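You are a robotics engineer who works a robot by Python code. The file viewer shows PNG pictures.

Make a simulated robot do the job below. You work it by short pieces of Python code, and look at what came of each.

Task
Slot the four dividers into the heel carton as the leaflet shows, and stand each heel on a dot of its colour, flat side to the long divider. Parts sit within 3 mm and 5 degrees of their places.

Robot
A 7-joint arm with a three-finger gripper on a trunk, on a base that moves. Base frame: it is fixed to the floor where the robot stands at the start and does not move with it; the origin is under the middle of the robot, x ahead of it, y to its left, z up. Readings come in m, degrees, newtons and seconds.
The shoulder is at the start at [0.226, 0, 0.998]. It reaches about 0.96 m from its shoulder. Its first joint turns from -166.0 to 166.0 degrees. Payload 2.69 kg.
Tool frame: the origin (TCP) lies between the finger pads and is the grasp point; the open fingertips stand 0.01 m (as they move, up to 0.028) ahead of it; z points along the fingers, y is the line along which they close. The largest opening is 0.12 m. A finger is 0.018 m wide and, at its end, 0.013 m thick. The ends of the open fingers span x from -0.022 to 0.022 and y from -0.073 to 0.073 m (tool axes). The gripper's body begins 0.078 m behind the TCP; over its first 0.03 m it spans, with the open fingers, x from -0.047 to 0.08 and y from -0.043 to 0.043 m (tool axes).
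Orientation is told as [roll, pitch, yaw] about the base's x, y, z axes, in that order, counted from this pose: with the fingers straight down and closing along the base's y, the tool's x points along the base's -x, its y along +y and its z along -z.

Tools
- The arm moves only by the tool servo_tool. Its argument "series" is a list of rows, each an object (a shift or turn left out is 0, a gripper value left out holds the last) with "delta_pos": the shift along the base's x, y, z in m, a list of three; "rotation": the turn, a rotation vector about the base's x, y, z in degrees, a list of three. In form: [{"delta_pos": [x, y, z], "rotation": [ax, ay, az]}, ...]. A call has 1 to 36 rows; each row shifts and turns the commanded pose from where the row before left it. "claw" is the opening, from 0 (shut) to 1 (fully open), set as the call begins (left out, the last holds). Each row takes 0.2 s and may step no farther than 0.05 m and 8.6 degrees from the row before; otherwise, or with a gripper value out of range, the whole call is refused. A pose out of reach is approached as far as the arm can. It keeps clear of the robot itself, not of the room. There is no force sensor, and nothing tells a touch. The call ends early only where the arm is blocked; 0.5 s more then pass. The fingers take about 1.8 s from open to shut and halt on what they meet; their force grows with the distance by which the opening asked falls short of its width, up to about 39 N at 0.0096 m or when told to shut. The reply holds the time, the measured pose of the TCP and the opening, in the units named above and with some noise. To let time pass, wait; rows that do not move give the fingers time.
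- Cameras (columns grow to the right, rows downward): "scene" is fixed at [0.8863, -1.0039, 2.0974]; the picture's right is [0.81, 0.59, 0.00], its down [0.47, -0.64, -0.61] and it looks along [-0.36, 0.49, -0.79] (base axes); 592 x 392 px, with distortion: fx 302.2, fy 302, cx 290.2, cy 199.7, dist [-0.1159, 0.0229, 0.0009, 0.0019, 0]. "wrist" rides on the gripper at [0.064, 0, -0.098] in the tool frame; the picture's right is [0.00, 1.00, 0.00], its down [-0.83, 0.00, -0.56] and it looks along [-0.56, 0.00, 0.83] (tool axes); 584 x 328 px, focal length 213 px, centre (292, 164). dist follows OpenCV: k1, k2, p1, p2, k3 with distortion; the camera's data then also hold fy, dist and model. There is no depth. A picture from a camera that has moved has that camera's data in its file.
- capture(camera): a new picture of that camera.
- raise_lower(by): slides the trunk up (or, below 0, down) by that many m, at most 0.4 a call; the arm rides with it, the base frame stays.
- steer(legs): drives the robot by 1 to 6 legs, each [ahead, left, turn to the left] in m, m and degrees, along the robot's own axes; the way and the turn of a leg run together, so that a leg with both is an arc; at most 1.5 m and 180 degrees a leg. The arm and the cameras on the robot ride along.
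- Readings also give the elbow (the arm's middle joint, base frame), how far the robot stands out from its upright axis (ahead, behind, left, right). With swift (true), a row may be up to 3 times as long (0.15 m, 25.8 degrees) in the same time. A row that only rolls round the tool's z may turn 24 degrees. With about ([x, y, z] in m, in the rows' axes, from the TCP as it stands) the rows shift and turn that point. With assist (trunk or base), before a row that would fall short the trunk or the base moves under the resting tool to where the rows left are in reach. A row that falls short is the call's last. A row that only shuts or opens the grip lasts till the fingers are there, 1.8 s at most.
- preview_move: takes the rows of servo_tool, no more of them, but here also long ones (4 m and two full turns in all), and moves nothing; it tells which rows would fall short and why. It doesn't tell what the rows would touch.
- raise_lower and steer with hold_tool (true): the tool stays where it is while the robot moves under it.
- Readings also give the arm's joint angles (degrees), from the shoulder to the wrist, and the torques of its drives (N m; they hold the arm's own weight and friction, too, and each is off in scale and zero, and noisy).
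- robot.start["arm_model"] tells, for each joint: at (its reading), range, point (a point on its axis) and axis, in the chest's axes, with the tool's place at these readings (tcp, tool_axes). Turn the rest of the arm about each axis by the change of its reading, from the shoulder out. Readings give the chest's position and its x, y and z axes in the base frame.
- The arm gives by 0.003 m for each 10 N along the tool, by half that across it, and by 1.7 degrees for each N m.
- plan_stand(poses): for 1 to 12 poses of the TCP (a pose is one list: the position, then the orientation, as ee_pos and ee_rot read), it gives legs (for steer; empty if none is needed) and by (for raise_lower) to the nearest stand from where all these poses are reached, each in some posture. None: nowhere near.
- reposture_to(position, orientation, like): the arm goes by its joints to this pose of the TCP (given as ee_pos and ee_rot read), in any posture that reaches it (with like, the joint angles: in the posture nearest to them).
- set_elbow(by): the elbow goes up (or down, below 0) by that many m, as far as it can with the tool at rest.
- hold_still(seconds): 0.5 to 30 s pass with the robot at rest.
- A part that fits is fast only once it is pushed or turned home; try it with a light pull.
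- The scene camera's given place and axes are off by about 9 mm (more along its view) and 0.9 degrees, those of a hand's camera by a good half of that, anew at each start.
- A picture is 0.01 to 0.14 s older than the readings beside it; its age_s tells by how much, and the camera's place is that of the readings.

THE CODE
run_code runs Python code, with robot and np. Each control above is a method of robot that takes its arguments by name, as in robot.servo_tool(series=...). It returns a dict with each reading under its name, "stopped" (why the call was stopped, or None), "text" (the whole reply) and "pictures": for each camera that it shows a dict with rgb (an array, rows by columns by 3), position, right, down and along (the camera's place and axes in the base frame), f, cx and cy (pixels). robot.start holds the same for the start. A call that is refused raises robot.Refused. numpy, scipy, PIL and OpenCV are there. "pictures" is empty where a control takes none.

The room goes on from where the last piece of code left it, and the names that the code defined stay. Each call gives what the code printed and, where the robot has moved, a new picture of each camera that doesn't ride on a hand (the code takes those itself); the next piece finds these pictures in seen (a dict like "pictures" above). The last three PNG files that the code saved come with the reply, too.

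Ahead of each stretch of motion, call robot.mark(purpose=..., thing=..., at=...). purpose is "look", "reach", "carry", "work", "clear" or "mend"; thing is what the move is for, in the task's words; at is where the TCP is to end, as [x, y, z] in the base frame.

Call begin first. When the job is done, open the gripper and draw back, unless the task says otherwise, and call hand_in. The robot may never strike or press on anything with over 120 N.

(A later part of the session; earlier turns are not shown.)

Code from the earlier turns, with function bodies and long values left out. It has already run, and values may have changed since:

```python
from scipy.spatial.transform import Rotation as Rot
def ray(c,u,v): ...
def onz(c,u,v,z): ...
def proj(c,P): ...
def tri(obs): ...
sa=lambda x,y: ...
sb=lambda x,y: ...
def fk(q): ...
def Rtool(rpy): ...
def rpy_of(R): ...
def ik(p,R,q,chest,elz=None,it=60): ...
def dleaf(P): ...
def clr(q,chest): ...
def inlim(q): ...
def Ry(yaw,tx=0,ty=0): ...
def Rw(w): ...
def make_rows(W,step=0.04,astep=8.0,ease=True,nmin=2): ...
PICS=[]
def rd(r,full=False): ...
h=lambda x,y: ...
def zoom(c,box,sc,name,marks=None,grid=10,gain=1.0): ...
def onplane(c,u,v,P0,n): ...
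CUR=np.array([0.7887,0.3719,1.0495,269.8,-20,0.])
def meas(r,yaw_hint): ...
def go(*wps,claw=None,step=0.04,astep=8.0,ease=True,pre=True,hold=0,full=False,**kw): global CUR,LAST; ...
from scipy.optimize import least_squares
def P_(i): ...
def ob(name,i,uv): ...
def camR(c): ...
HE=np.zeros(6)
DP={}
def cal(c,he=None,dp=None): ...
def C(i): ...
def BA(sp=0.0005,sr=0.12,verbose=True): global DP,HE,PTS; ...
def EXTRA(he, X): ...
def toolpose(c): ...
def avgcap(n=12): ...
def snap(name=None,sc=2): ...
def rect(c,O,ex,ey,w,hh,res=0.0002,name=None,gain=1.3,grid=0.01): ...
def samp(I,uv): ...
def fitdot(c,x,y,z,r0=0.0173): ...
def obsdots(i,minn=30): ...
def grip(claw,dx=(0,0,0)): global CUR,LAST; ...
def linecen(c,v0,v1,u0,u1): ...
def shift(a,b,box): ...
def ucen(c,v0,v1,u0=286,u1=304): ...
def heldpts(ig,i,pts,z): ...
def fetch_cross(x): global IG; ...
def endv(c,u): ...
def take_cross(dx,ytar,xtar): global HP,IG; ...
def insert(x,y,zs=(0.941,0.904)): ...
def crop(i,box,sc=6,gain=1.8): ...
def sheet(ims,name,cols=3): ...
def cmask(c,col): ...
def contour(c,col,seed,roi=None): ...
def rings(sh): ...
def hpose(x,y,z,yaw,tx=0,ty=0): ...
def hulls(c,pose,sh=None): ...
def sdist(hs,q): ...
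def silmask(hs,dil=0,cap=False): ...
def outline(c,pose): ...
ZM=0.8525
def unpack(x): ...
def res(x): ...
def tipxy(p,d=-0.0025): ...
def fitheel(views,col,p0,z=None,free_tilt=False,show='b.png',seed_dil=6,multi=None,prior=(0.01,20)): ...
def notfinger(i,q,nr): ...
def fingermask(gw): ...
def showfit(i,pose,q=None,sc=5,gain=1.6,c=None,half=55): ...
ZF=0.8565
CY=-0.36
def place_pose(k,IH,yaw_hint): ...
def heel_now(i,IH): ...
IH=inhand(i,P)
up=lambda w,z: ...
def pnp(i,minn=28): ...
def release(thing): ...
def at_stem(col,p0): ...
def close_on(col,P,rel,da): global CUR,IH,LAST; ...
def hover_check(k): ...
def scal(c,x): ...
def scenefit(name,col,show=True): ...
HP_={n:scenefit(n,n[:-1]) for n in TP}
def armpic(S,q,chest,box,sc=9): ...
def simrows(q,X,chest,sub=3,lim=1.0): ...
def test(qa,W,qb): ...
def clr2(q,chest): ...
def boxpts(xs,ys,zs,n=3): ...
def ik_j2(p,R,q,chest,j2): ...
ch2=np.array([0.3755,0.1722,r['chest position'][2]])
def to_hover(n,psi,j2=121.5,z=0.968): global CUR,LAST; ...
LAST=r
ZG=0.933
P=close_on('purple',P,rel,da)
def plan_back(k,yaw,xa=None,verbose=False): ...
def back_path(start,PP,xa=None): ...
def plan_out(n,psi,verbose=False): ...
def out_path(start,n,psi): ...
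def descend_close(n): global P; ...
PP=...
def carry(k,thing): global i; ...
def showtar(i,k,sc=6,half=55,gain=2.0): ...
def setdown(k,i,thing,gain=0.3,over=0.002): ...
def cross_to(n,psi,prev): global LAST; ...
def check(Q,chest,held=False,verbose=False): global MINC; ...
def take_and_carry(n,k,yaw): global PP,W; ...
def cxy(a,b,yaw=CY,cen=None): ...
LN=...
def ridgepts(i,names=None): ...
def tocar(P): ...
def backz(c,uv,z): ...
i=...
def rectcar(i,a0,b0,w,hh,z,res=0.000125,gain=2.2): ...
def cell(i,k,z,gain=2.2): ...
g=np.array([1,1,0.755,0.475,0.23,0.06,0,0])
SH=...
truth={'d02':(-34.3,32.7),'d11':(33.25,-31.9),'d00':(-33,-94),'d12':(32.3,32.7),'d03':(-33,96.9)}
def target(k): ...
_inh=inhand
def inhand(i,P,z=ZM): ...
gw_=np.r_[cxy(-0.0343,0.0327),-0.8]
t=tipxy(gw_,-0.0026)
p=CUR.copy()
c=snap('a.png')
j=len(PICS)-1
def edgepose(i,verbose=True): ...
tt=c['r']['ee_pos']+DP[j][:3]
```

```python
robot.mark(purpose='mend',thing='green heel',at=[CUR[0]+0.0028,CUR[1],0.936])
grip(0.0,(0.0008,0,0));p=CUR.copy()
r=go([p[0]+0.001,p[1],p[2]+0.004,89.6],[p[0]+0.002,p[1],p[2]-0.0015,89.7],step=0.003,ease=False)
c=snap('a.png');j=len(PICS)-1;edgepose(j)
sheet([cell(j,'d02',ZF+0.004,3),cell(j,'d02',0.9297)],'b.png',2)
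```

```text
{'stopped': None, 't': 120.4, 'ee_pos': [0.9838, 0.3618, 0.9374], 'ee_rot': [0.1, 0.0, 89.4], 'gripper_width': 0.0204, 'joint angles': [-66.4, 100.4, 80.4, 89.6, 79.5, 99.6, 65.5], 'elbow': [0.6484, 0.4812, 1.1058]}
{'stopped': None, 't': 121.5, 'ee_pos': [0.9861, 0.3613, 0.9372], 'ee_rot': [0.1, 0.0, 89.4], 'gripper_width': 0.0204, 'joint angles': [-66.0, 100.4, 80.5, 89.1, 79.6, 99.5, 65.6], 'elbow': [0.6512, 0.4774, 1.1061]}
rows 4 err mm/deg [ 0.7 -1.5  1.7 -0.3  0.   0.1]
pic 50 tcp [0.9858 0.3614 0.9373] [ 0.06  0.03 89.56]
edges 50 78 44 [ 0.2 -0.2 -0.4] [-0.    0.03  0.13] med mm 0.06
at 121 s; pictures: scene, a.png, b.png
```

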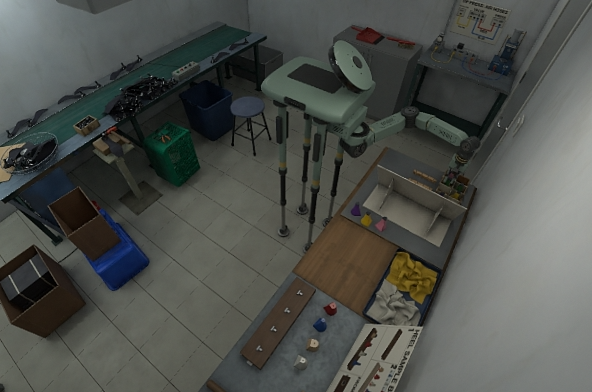

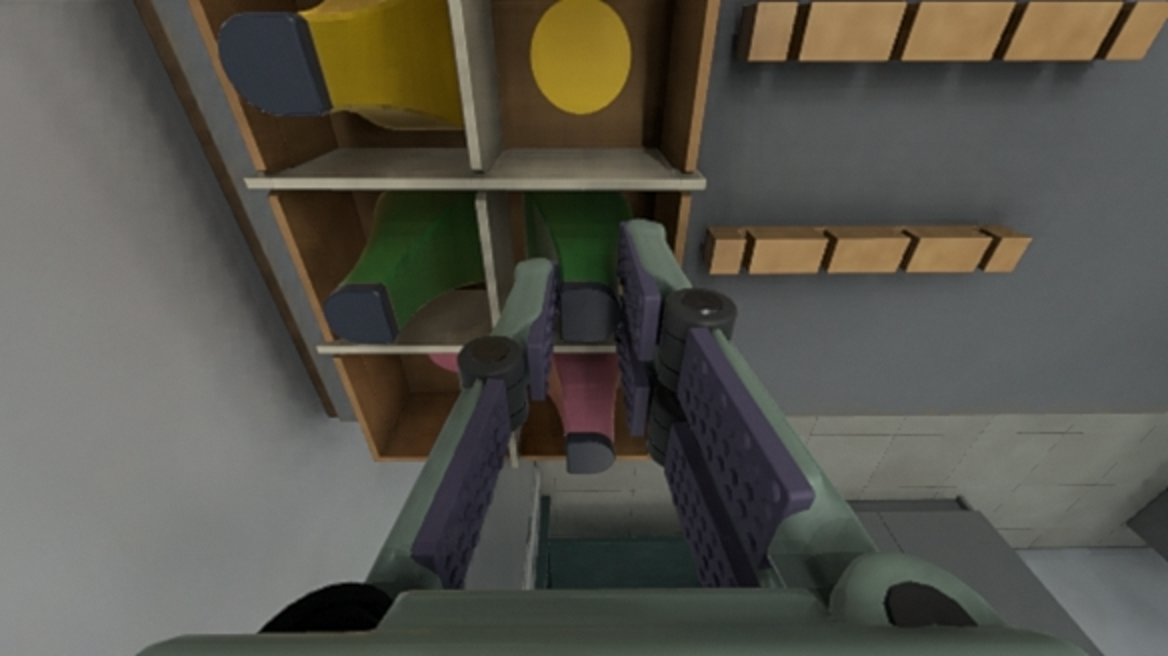

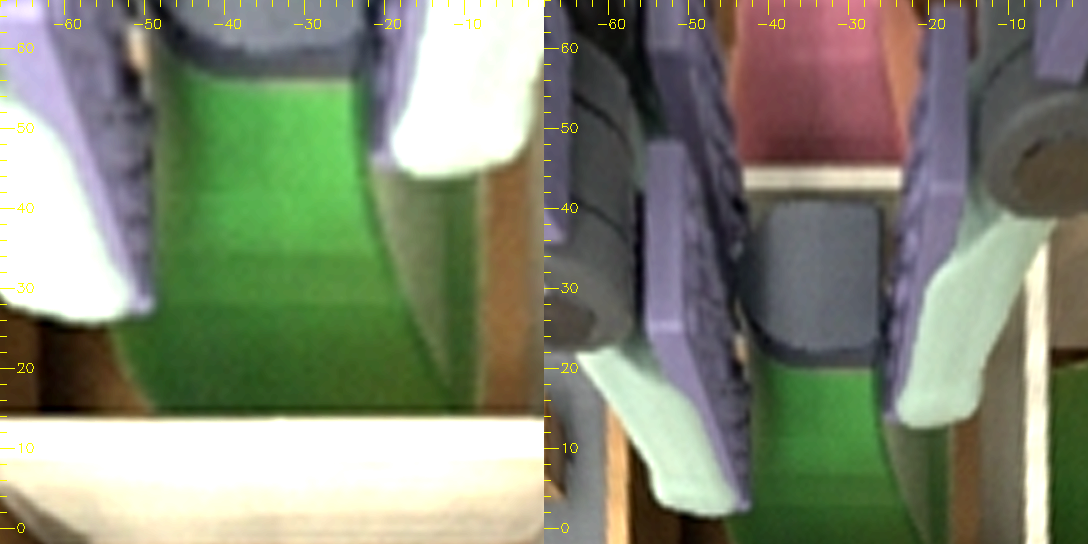

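```python
pnp_dots=pnp;pnp=edgepose
ZH=0.963
HP_['pink1']=fitheel([32,33],'pink',HP_['pink1'],show=None)
def cross_to(n,psi,prev):
    global LAST
    release(prev);W=plan_out(n,psi);t=tipxy(HP_[n])
    if MINC[0]<0.022 or MINC[3]<0.056: print('TOO CLOSE, not moved');return
    robot.mark(purpose='reach',thing=n[:-1]+' heel',at=[t[0],t[1],ZG])
    r=go(*W,step=0.045)
    if r is None or r['stopped']:return
    print('clear',clr2(r['joint angles'],ch2).round(3))
    r=robot.set_elbow(by=float(1.228-r['elbow'][2]));LAST=r;rd(r)
    c=snap('a.png');HP_[n]=fitheel([len(PICS)-1],n[:-1],HP_[n])
def descend_close(n):
    global P
    p=HP_[n];t=tipxy(p,-0.0027);psi=CUR[3]+((p[2]+90-CUR[3]+90)%180-90)
    r=go(np.r_[t,ZG+0.001,psi],step=0.016,ease=False);print('clear',clr2(r['joint angles'],ch2).round(3))
    P,rel,da=at_stem(n[:-1],p)
    if np.abs(rel[:2]).max()>0.004 or abs(da)>4 or r['stopped']: print('NOT CLOSED');return False
    P=close_on(n[:-1],P,rel,da);return True
cross_to('pink1',HP_['pink1'][2]-90,'green heel')
```

```text
heel pink [  0.8     -0.0825 250.0051] pts 314 inl 248
{'stopped': None, 't': 122.2, 'ee_pos': [0.986, 0.3614, 0.9372], 'ee_rot': [0.1, 0.0, 90.0], 'gripper_width': 0.0382, 'joint angles': [-66.0, 100.4, 80.5, 89.1, 79.6, 99.5, 65.1], 'elbow': [0.6504, 0.4774, 1.1055]}
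rows 19
min: hand-leaflet, upper, elbow, forearm axis, wall, joint margin [0.036 0.158 0.148 0.067 0.108 8.   ]
end j2 [-23. 104.  73. 116.  70.  98. -76.] [0.158 0.148 0.067 0.097]
every row is in reach
{'stopped': None, 't': 126.5, 'ee_pos': [0.8031, -0.0833, 0.9639], 'ee_rot': [-0.1, -0.1, 160.0], 'gripper_width': 0.0382, 'joint angles': [-23.6, 108.4, 75.9, 114.9, 67.3, 94.6, -74.6], 'elbow': [0.8001, 0.2768, 1.159]}
rows 19 err mm/deg [ 2.2 -3.1  0.9 -0.   0.1  0.1]
clear [0.163 0.155 0.074 0.1  ]
{'stopped': None, 't': 127.3, 'ee_pos': [0.8032, -0.0829, 0.964], 'ee_rot': [-0.2, -0.1, 160.0], 'gripper_width': 0.0382, 'joint angles': [-26.1, 120.0, 82.3, 114.8, 59.6, 84.2, -69.2], 'elbow': [0.7669, 0.2742, 1.2214]}
pic 51 tcp [ 0.8035 -0.0826  0.9643] [ -0.15  -0.09 160.17]
heel pink [  0.8002  -0.0829 247.6251] pts 166 inl 165
at 127 s; pictures: scene, a.png, b.png
```

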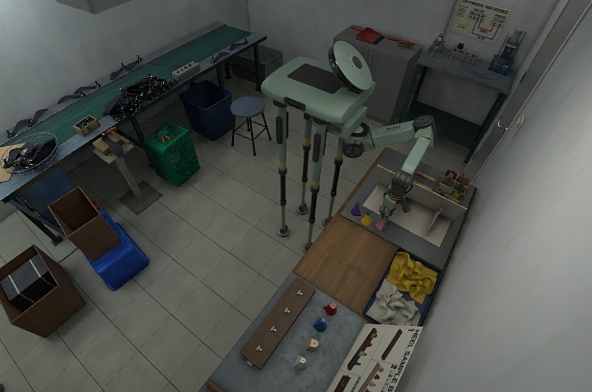

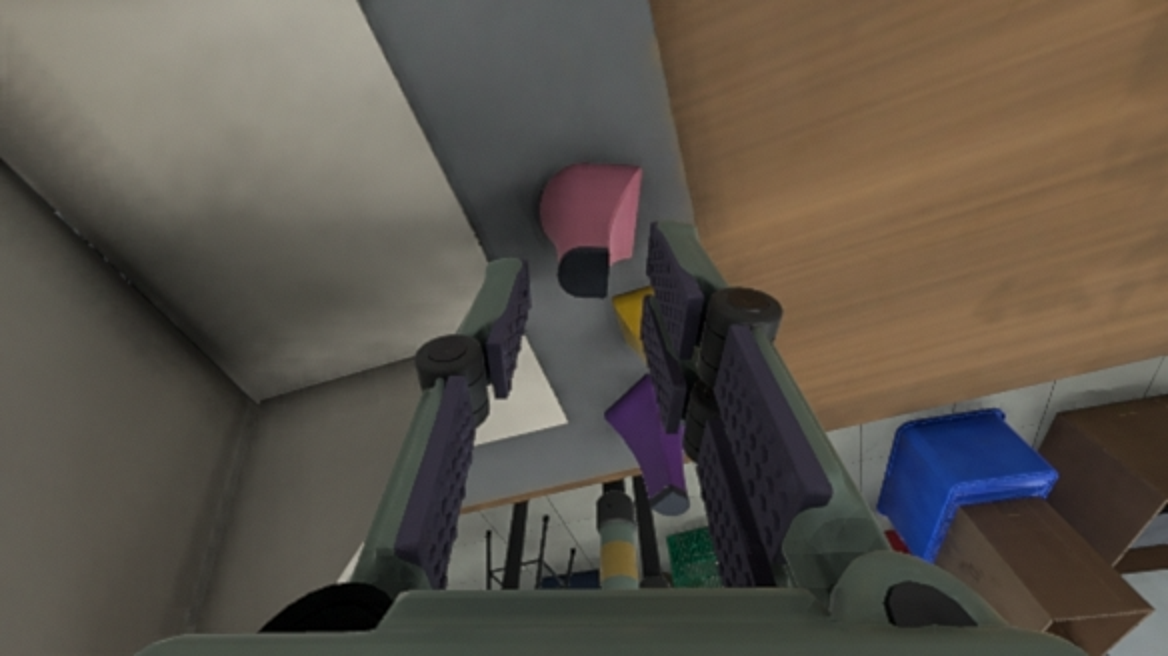

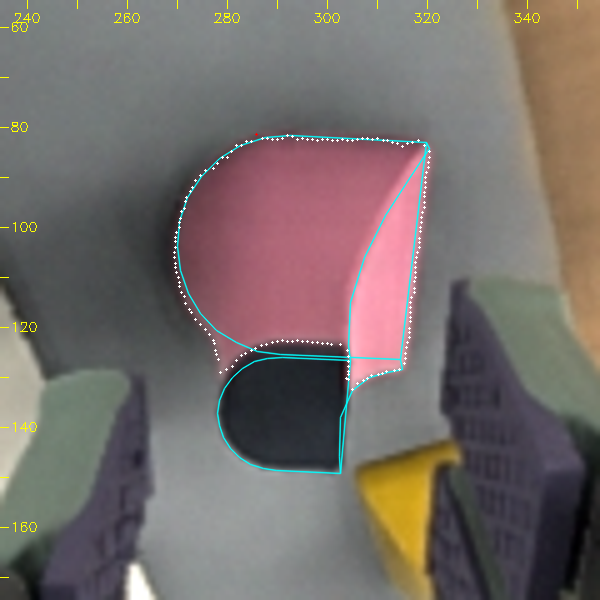

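```python
def rebase(f=0.6):
    CUR[:2]+=f*(PICS[-1]['r']['ee_pos'][:2]-CUR[:2])
rebase()
take_and_carry('pink1','d13',90)
```

```text
{'stopped': None, 't': 128.1, 'ee_pos': [0.8005, -0.0808, 0.934], 'ee_rot': [-0.1, -0.2, 157.5], 'gripper_width': 0.0382, 'joint angles': [-25.0, 111.7, 81.6, 117.4, 66.9, 87.2, -71.2], 'elbow': [0.7892, 0.2824, 1.1734]}
rows 2 err mm/deg [-0.7 -0.4  0.  -0.1  0.2  0.1]
clear [0.169 0.159 0.057 0.097]
pic 52 tcp [ 0.8008 -0.0808  0.9347] [ -0.13  -0.07 157.7 ]
heel pink [  0.7996  -0.0827 246.1866] pts 162 inl 153
tip rel tool [-0.0004 -0.0002  0.0277] turn off -1.5
{'stopped': None, 't': 128.9, 'ee_pos': [0.801, -0.0795, 0.9351], 'ee_rot': [-0.1, 0.1, 156.3], 'gripper_width': 0.0211, 'joint angles': [-24.8, 109.4, 80.3, 117.8, 68.5, 89.3, -70.9], 'elbow': [0.7957, 0.2821, 1.162]}
pic 53 tcp [ 0.8003 -0.0793  0.935 ] [ -0.08   0.06 156.46]
heel pink [  0.8002  -0.0821 248.0537] pts 139 inl 137
in hand [0.0004 0.0031 0.0825] 88.4 gw 0.0211
[ 1.0553  0.426   0.939  88.0496 -0.0633 -0.0805] rows 22
min: hand-leaflet, upper, elbow, forearm axis, wall, joint margin [0.032 0.166 0.155 0.053 0.039 6.004]
every row is in reach
{'stopped': None, 't': 133.8, 'ee_pos': [1.0529, 0.4282, 0.9897], 'ee_rot': [-0.1, -0.2, 88.2], 'gripper_width': 0.0211, 'joint angles': [-55.2, 103.8, 80.7, 60.4, 82.4, 104.5, 84.5], 'elbow': [0.7018, 0.4355, 1.1315]}
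rows 22 err mm/deg [-2.4  2.2  0.7  0.2  0.3 -0. ]
pic 54 tcp [1.052  0.4281 0.9902] [-0.17 -0.11 88.32]
edges 54 69 43 [ 0.1 -1.6 -0.6] [-0.   -0.03  0.07] med mm 0.06
[1.0493 0.4262 0.907 ] 179.97760588160523 [  1.0523   0.4256 179.64  ]
at 134 s; pictures: scene, c.png, a.png, b.png
```

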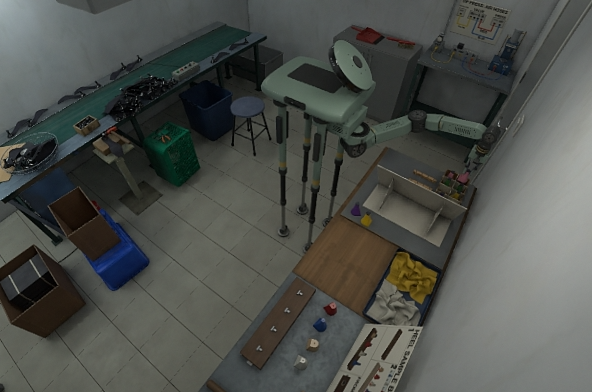

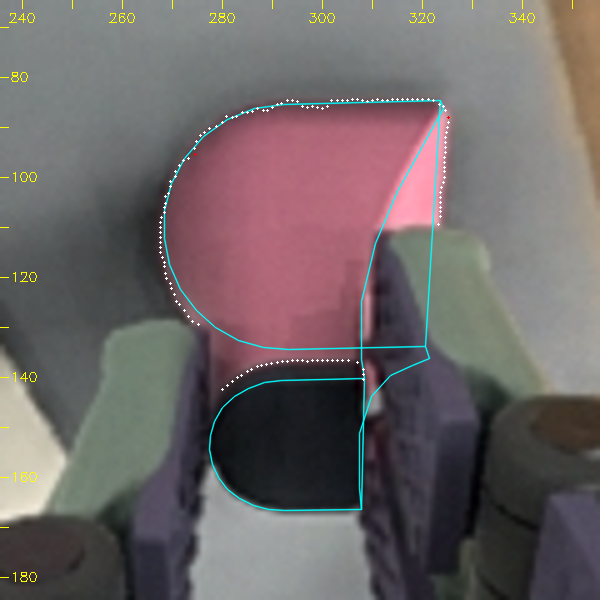

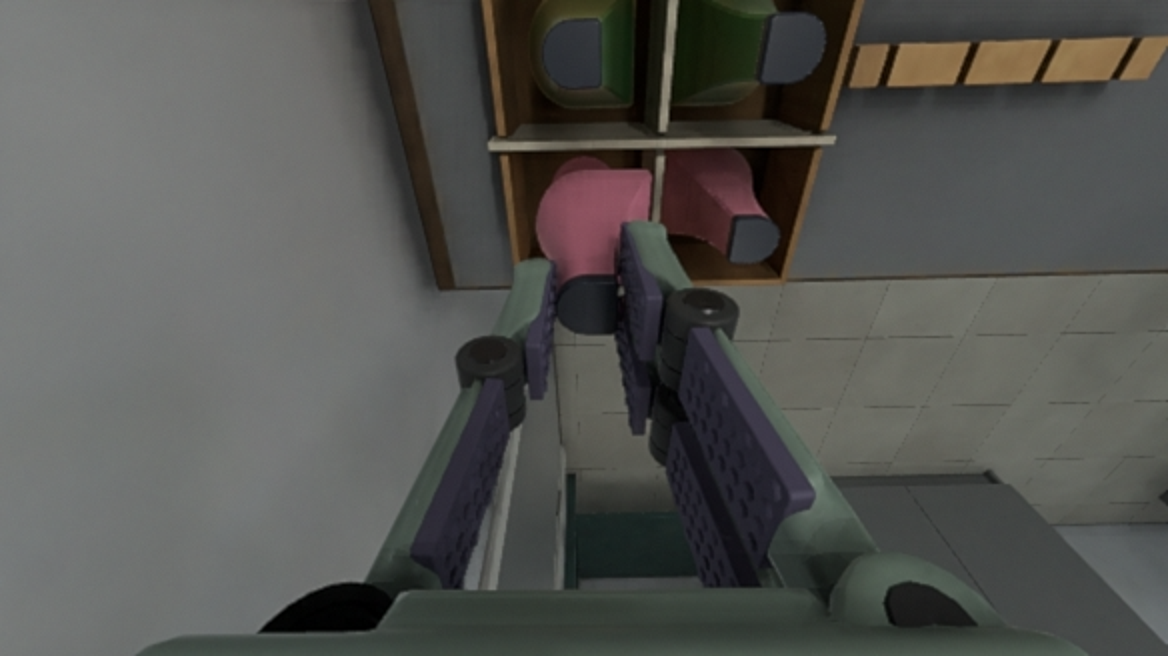

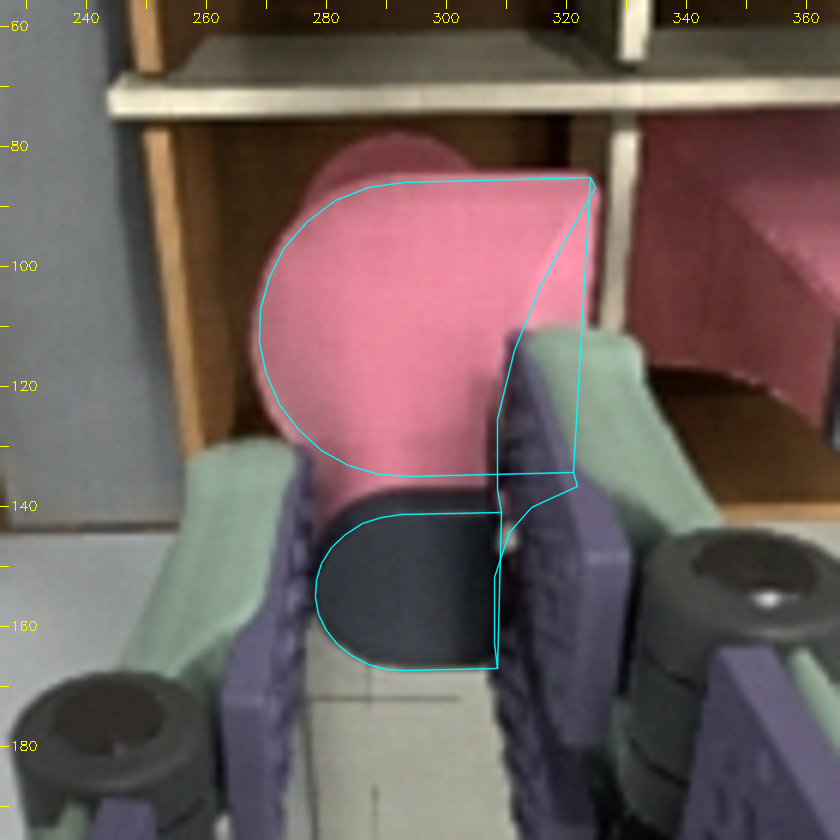

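```python
IH=(IH[0],IH[1]@Rot.from_euler('z',-1.0,degrees=True).as_matrix())
print('in-hand yaw',np.degrees(np.arctan2(IH[1][1,0],IH[1][0,0])))
def setdown(k,i,thing,gain=0.4,over=0.002,d=None):
    t,R,yw=heel_now(i,IH);T=target(k)
    if d is None: d=(T[:2]-t[:2])*gain+[-0.0003,0.0]
    dy=(T[2]-yw+180)%360-180;dz=ZF-t[2]
    print('corr',d*1e3,dy,dz)
    w=CUR.copy();w[:2]+=d;w[3]+=dy*0.9;zt=0.5*(w[2]+dz)+0.5*PP[2]
    robot.mark(purpose='carry',thing=thing,at=[w[0],w[1],zt])
    r=go(up(w,w[2]+dz*0.45),up(w,zt-over),step=0.012);print(r['joint torques'])
    c=snap('a.png');j=len(PICS)-1;pnp(j);t,R,yw=heel_now(j,IH);print('heel at',t,round(yw,2),'err mm',((t[:2]-T[:2])*1e3).round(1),'tilt',np.degrees(R[:2,2]).round(2))
    sheet([cell(j,k,ZF+0.004),cell(j,k,0.9297)],'b.png',2)
CUR[:2]-=[0.00156,-0.00144]
setdown('d13',i,'pink heel',d=np.array([0.0022,-0.0009]))
sheet([cell(54,'d12',ZF+0.004,3),cell(54,'d02',0.9297),cell(54,'d03',0.9297)],'c.png',3)
```

```text
in-hand yaw 89.4095131599656
corr [ 2.2 -0.9] 0.6623917892513873 -0.05048064524112039
{'stopped': None, 't': 135.3, 'ee_pos': [1.0569, 0.427, 0.9386], 'ee_rot': [-0.2, 0.0, 88.7], 'gripper_width': 0.0211, 'joint angles': [-56.4, 99.8, 82.8, 64.0, 84.2, 100.4, 82.5], 'elbow': [0.6989, 0.448, 1.1021]}
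rows 6 err mm/deg [ 1.   0.5  1.8  0.1  0.1 -0.1]
[0.27, 20.96, -8.22, -0.98, -0.04, -0.09, 0.09]
pic 55 tcp [1.0558 0.4271 0.9394] [-0.19  0.06 88.84]
edges 55 57 31 [-0.3 -0.7 -1.1] [ 0.   -0.02  0.05] med mm 0.04
heel at [1.0527 0.4259 0.8557] 179.48 err mm [0.4 0.3] tilt [-0.13 -0.  ]
at 135 s; pictures: scene, a.png, b.png, c.png
```

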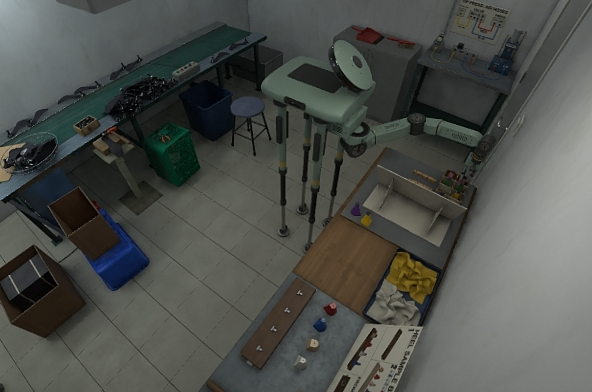

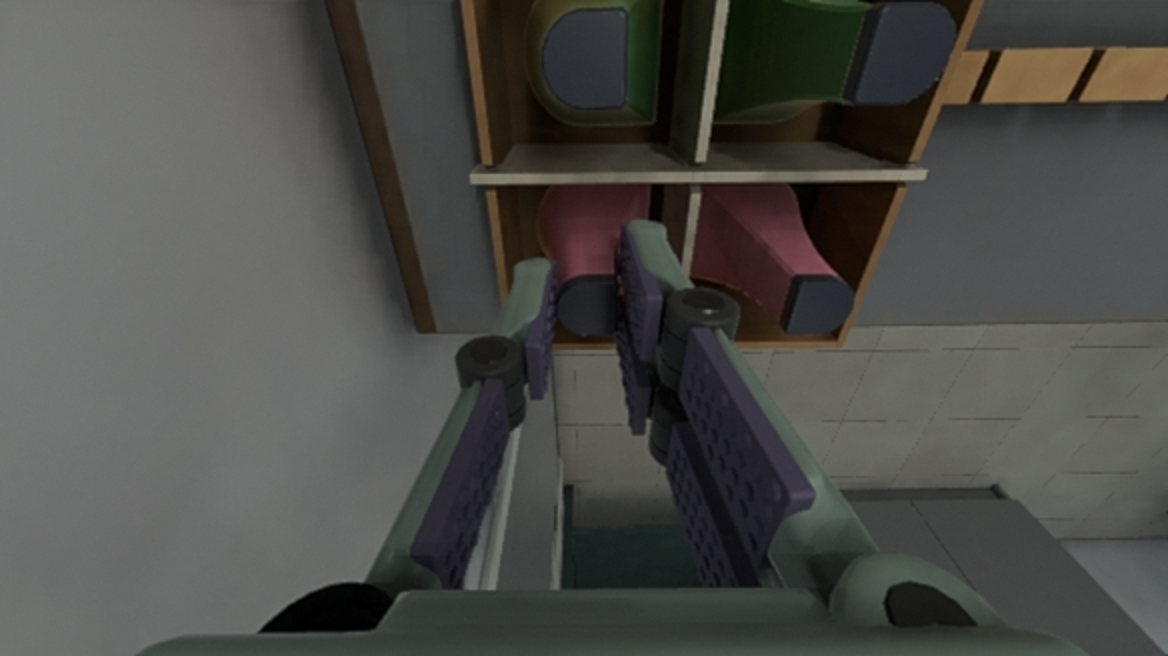

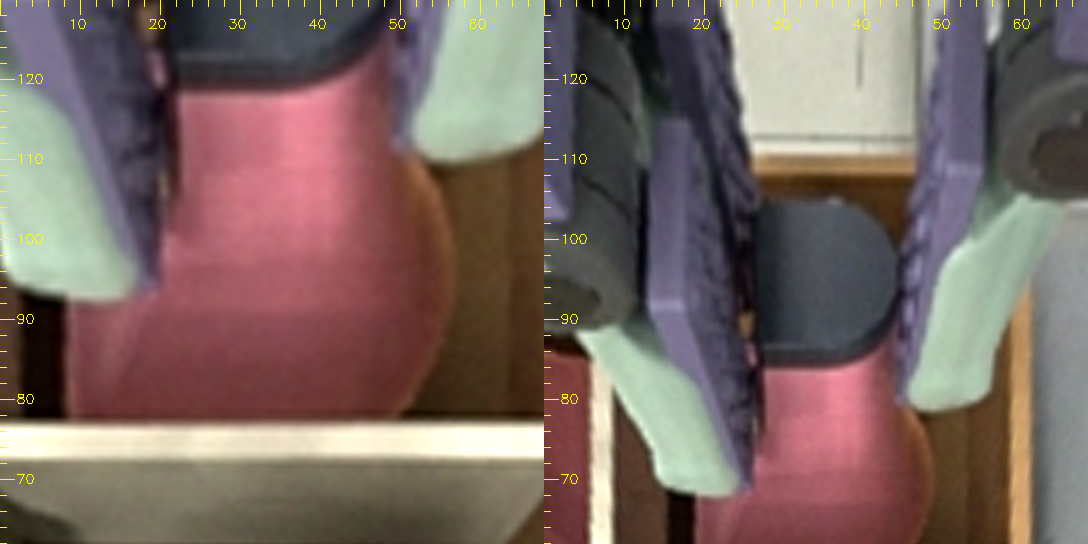

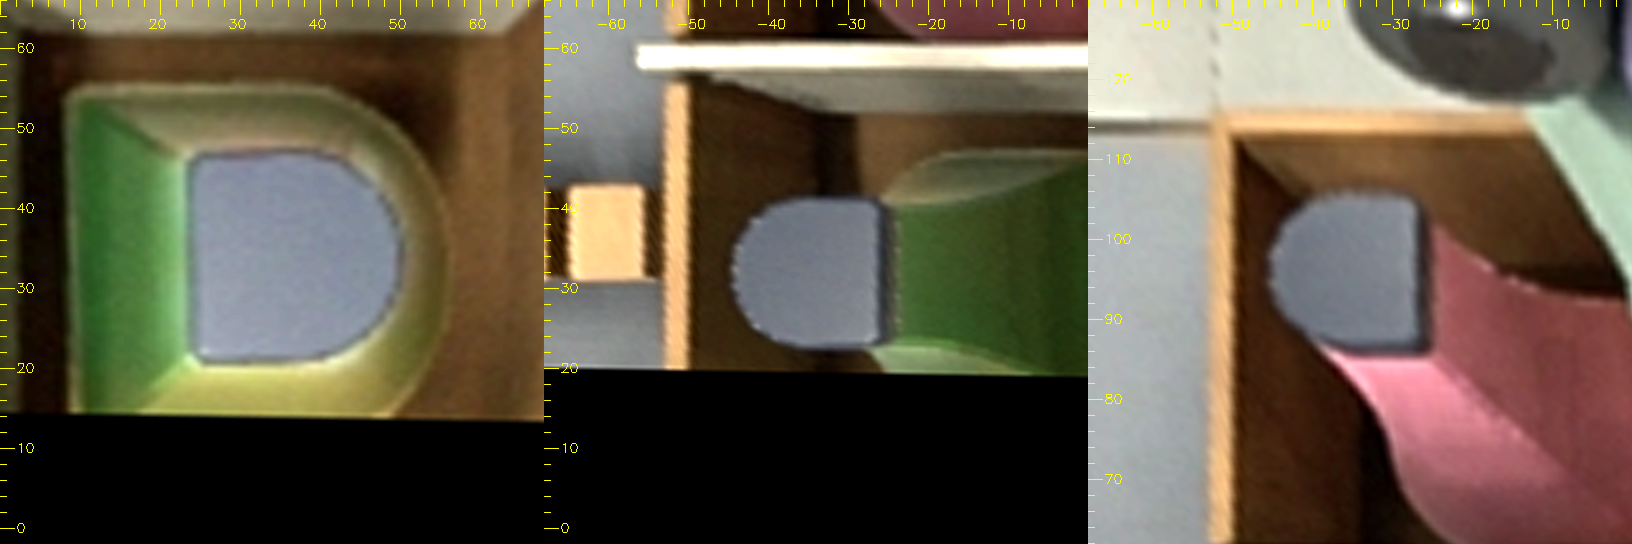

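```python
HP_['purple1']=fitheel([51,52,0],'purple',HP_['purple1'],show=None)
HP_['yellow1']=fitheel([0,'w',32],'yellow',HP_['yellow1'],show=None)
cross_to('yellow1',HP_['yellow1'][2]+90,'pink heel')
```

```text
heel purple [ 0.6549 -0.0786 33.1115] pts 228 inl 201
heel yellow [ 0.7245 -0.1023  0.1767] pts 241 inl 177
{'stopped': None, 't': 136.1, 'ee_pos': [1.0569, 0.4271, 0.9385], 'ee_rot': [-0.2, 0.0, 88.7], 'gripper_width': 0.0379, 'joint angles': [-56.4, 99.8, 82.8, 64.0, 84.2, 100.5, 82.4], 'elbow': [0.6989, 0.448, 1.1021]}
rows 22
min: hand-leaflet, upper, elbow, forearm axis, wall, joint margin [0.032 0.149 0.123 0.066 0.039 8.   ]
end j2 [-18. 106.  71. 124.  66.  96. -20.] [0.149 0.123 0.066 0.118]
every row is in reach
{'stopped': None, 't': 140.9, 'ee_pos': [0.723, -0.1034, 0.964], 'ee_rot': [0.0, -0.2, 90.4], 'gripper_width': 0.0379, 'joint angles': [-18.6, 109.0, 72.6, 123.0, 64.6, 93.6, -18.6], 'elbow': [0.8037, 0.2482, 1.1601]}
rows 22 err mm/deg [ 1.  -1.   1.   0.2  0.2  0. ]
clear [0.155 0.131 0.075 0.12 ]
{'stopped': None, 't': 141.8, 'ee_pos': [0.7232, -0.1033, 0.9643], 'ee_rot': [-0.2, -0.3, 90.3], 'gripper_width': 0.0379, 'joint angles': [-22.2, 121.3, 78.1, 123.1, 57.5, 82.5, -12.4], 'elbow': [0.7694, 0.2534, 1.2322]}
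pic 56 tcp [ 0.7226 -0.1031  0.9655] [-0.11 -0.27 90.48]
heel yellow [ 0.7237 -0.102  -0.7578] pts 158 inl 150
at 142 s; pictures: scene, a.png, b.png
```

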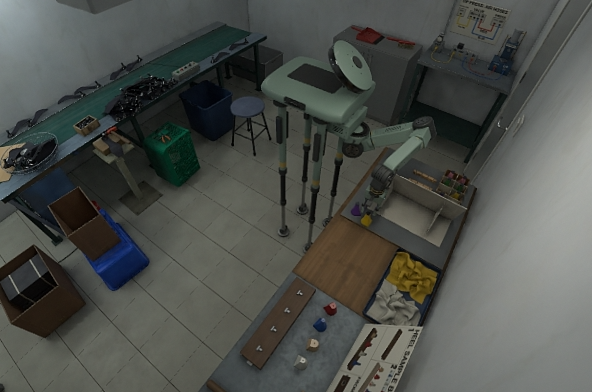

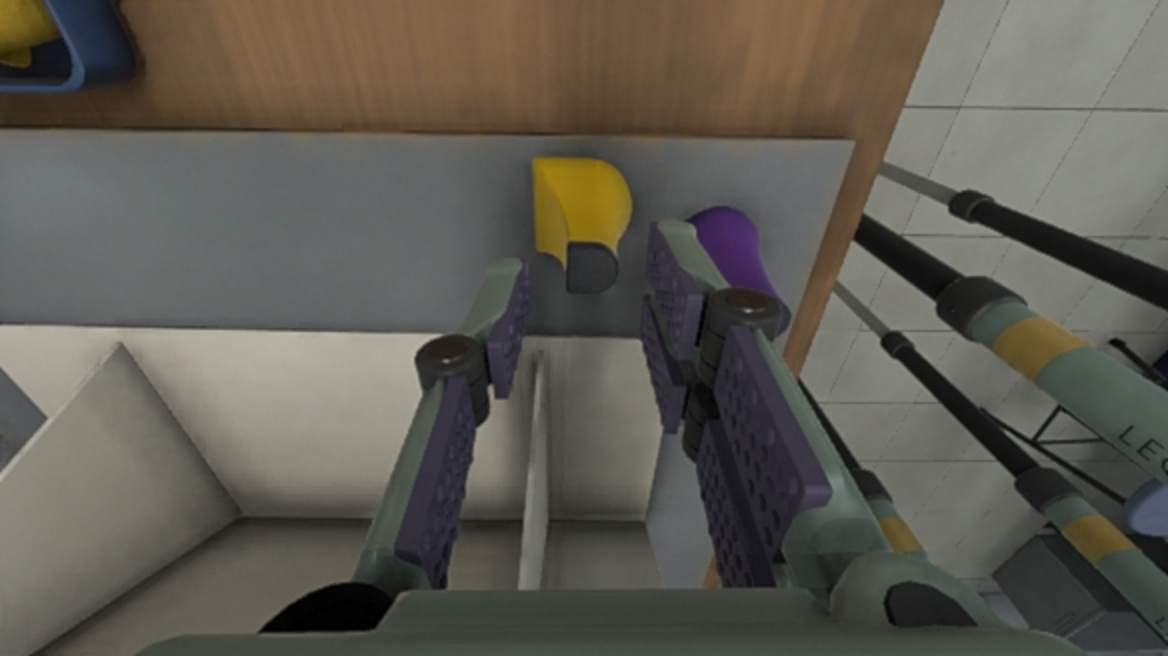

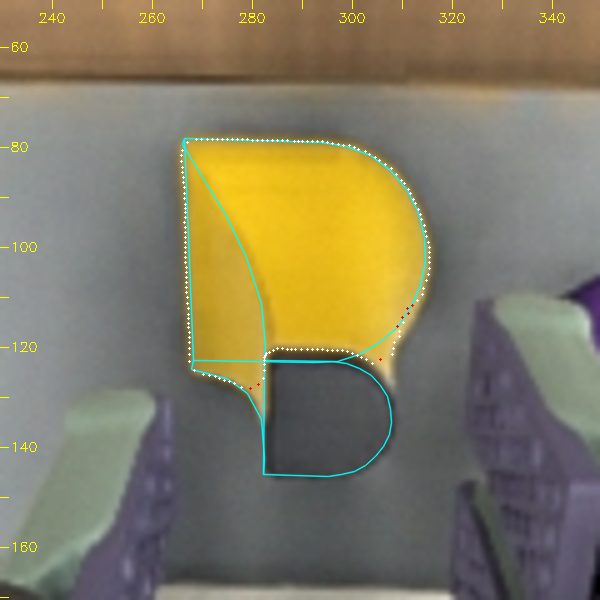

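```python
take_and_carry('yellow1','d01',90)
```

```text
{'stopped': None, 't': 142.6, 'ee_pos': [0.7207, -0.1025, 0.9326], 'ee_rot': [0.2, -0.3, 89.4], 'gripper_width': 0.0379, 'joint angles': [-19.7, 113.1, 78.9, 125.3, 64.8, 85.6, -16.1], 'elbow': [0.7936, 0.25, 1.1852]}
rows 2 err mm/deg [-0.3 -0.6 -1.4  0.2  0.3  0.2]
clear [0.161 0.134 0.062 0.12 ]
pic 57 tcp [ 0.7214 -0.1024  0.9336] [ 0.11 -0.22 89.51]
heel yellow [ 0.7239 -0.1014 -0.4047] pts 169 inl 144
tip rel tool [-0.001  -0.      0.0266] turn off 0.1
{'stopped': None, 't': 143.4, 'ee_pos': [0.7214, -0.1008, 0.9338], 'ee_rot': [0.1, -0.2, 89.4], 'gripper_width': 0.0204, 'joint angles': [-19.6, 111.0, 77.9, 125.6, 66.0, 87.4, -17.0], 'elbow': [0.7995, 0.2501, 1.1747]}
pic 58 tcp [ 0.7215 -0.1007  0.9352] [ 0.07 -0.15 89.43]
heel yellow [ 0.7236 -0.1005 -0.7121] pts 148 inl 124
in hand [-0.0004 -0.0019  0.0827] -89.9 gw 0.0204
[ 0.9857  0.2974  0.9392 89.7824  0.1517  0.0691] rows 20
min: hand-leaflet, upper, elbow, forearm axis, wall, joint margin [0.032 0.158 0.131 0.057 0.108 6.   ]
every row is in reach
{'stopped': None, 't': 148.0, 'ee_pos': [0.9843, 0.2984, 0.9876], 'ee_rot': [0.2, -0.1, 89.6], 'gripper_width': 0.0198, 'joint angles': [-61.1, 104.6, 76.9, 90.4, 75.0, 102.8, 57.7], 'elbow': [0.6745, 0.4572, 1.136]}
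rows 20 err mm/deg [-1.4  1.  -1.6 -0.2 -0.1  0.1]
pic 59 tcp [0.985  0.2986 0.9884] [ 0.13 -0.15 89.66]
edges 59 96 56 [-0.7 -0.5 -1.3] [-0.11  0.04  0.05] med mm 0.08
[0.9858 0.2986 0.9045] -0.42542237538782063 [ 0.9875  0.298  -0.36  ]
at 148 s; pictures: scene, c.png, a.png, b.png
```

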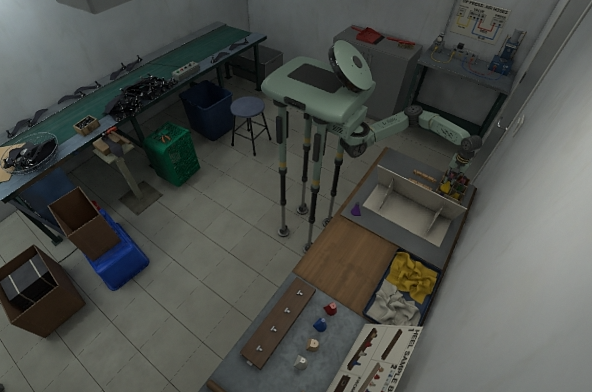

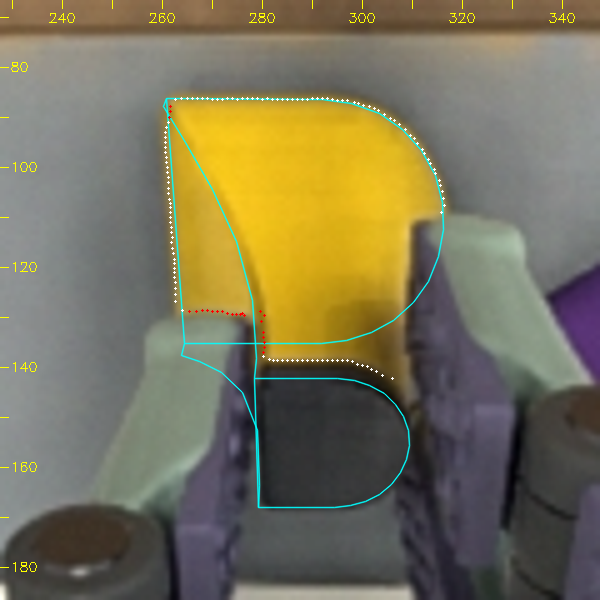

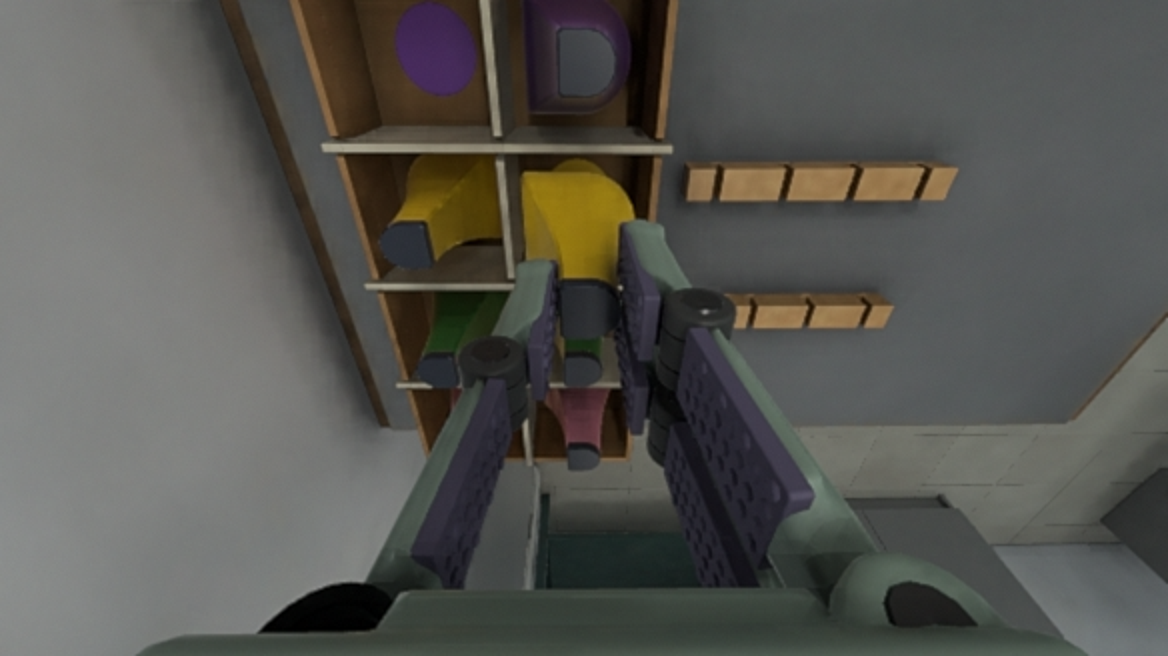

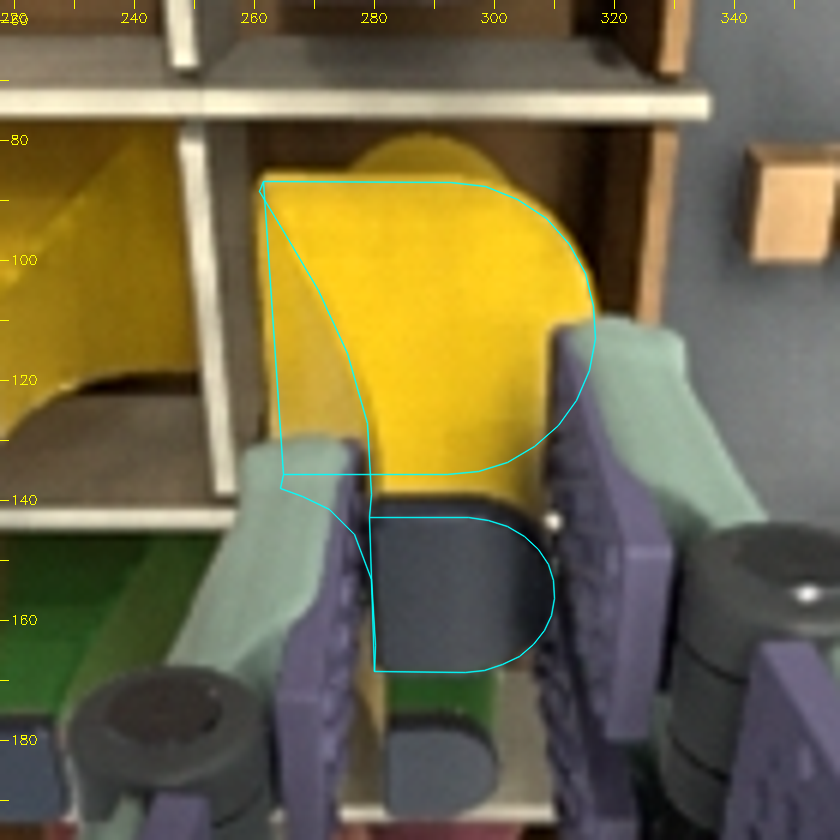

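```python
setdown('d01',i,'yellow heel')
sheet([cell(59,'d00',ZF+0.004,3),cell(60,'d00',ZF+0.004,3),cell(59,'d00',0.9297),cell(60,'d00',0.9297)],'c.png',2)
```

```text
corr [ 0.3424 -0.2343] 0.06542237538781137 -0.04796769887875574
{'stopped': None, 't': 149.5, 'ee_pos': [0.9866, 0.2979, 0.9381], 'ee_rot': [0.2, -0.1, 89.7], 'gripper_width': 0.0198, 'joint angles': [-61.8, 101.0, 80.3, 93.6, 78.3, 99.0, 56.6], 'elbow': [0.672, 0.4658, 1.1086]}
rows 6 err mm/deg [ 0.6  0.7 -0.1 -0.1 -0.1  0.1]
[-0.11, 16.89, -9.59, -1.64, -0.07, -0.1, 0.14]
pic 60 tcp [0.9857 0.2981 0.9387] [ 0.21 -0.04 89.78]
edges 60 89 48 [ 0.  -1.5 -0.1] [0.   0.04 0.07] med mm 0.05
heel at [0.9873 0.2971 0.8559] -0.29 err mm [-0.2 -0.9] tilt [0.18 0.12]
at 149 s; pictures: scene, a.png, b.png, c.png
```

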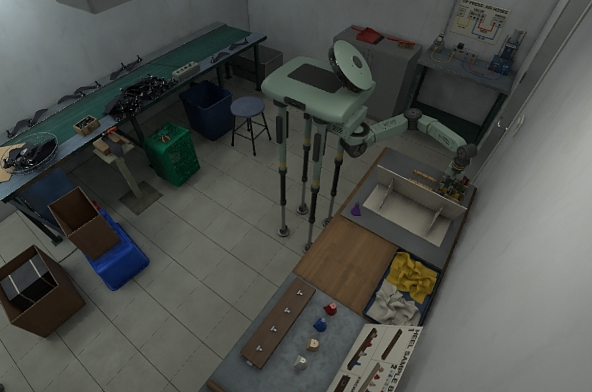

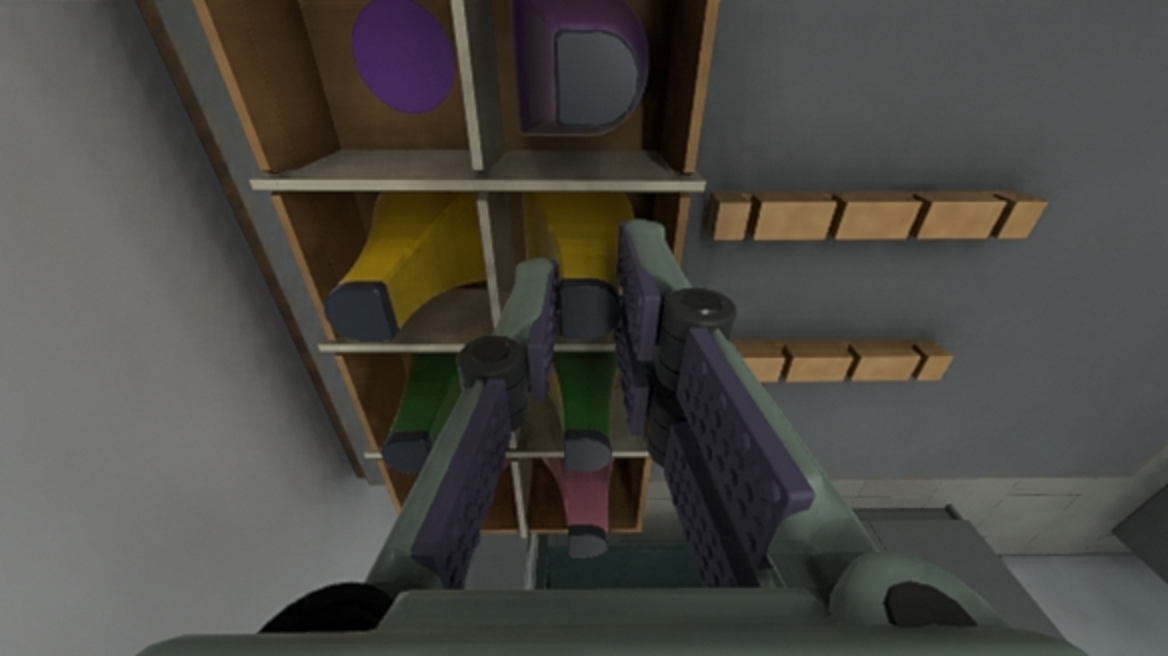

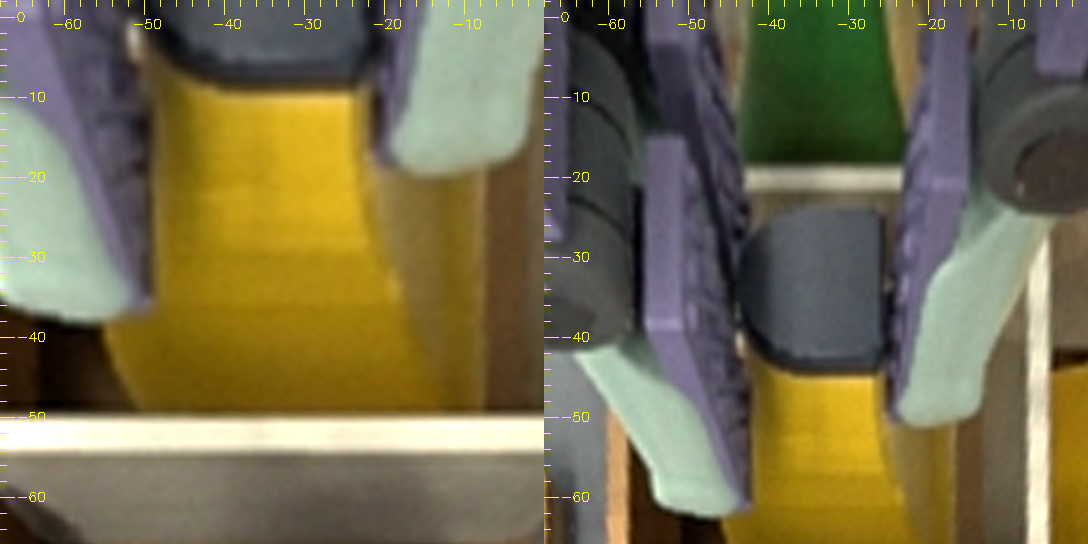

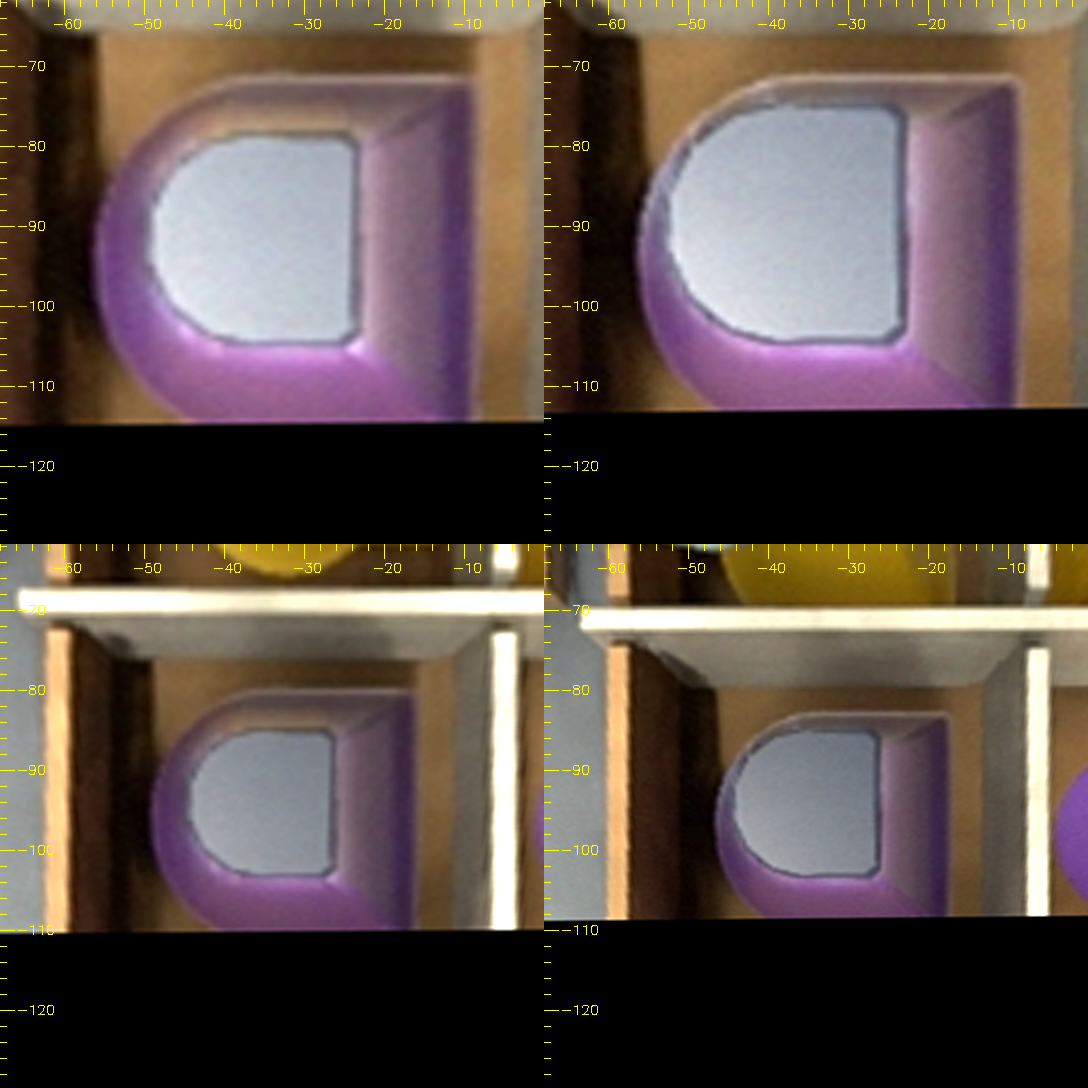

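```python
cross_to('purple1',HP_['purple1'][2]+90,'yellow heel')
```

```text
{'stopped': None, 't': 150.2, 'ee_pos': [0.9853, 0.2981, 0.9399], 'ee_rot': [0.1, -0.1, 89.7], 'gripper_width': 0.038, 'joint angles': [-61.7, 101.1, 80.2, 93.6, 78.2, 99.1, 56.7], 'elbow': [0.672, 0.4658, 1.1086]}
rows 19
min: hand-leaflet, upper, elbow, forearm axis, wall, joint margin [0.031 0.148 0.124 0.069 0.108 8.   ]
end j2 [-17. 105.  66. 134.  62.  96. -65.] [0.148 0.124 0.069 0.098]
every row is in reach
{'stopped': None, 't': 154.5, 'ee_pos': [0.6508, -0.0791, 0.9606], 'ee_rot': [-0.3, 0.1, 123.2], 'gripper_width': 0.038, 'joint angles': [-18.6, 109.8, 67.7, 133.9, 60.6, 91.6, -62.9], 'elbow': [0.8022, 0.2479, 1.1723]}
rows 19 err mm/deg [-2.   0.9 -2.4  0.1  0.1 -0.3]
clear [0.157 0.137 0.076 0.098]
{'stopped': None, 't': 155.3, 'ee_pos': [0.6508, -0.0788, 0.961], 'ee_rot': [-0.2, -0.1, 123.0], 'gripper_width': 0.038, 'joint angles': [-22.7, 118.9, 69.8, 133.7, 55.8, 83.5, -57.5], 'elbow': [0.7728, 0.2615, 1.2173]}
pic 61 tcp [ 0.6514 -0.0789  0.9619] [ -0.2   -0.07 123.18]
heel purple [ 0.6549 -0.0786 33.2712] pts 160 inl 149
at 155 s; pictures: scene, a.png, b.png
```

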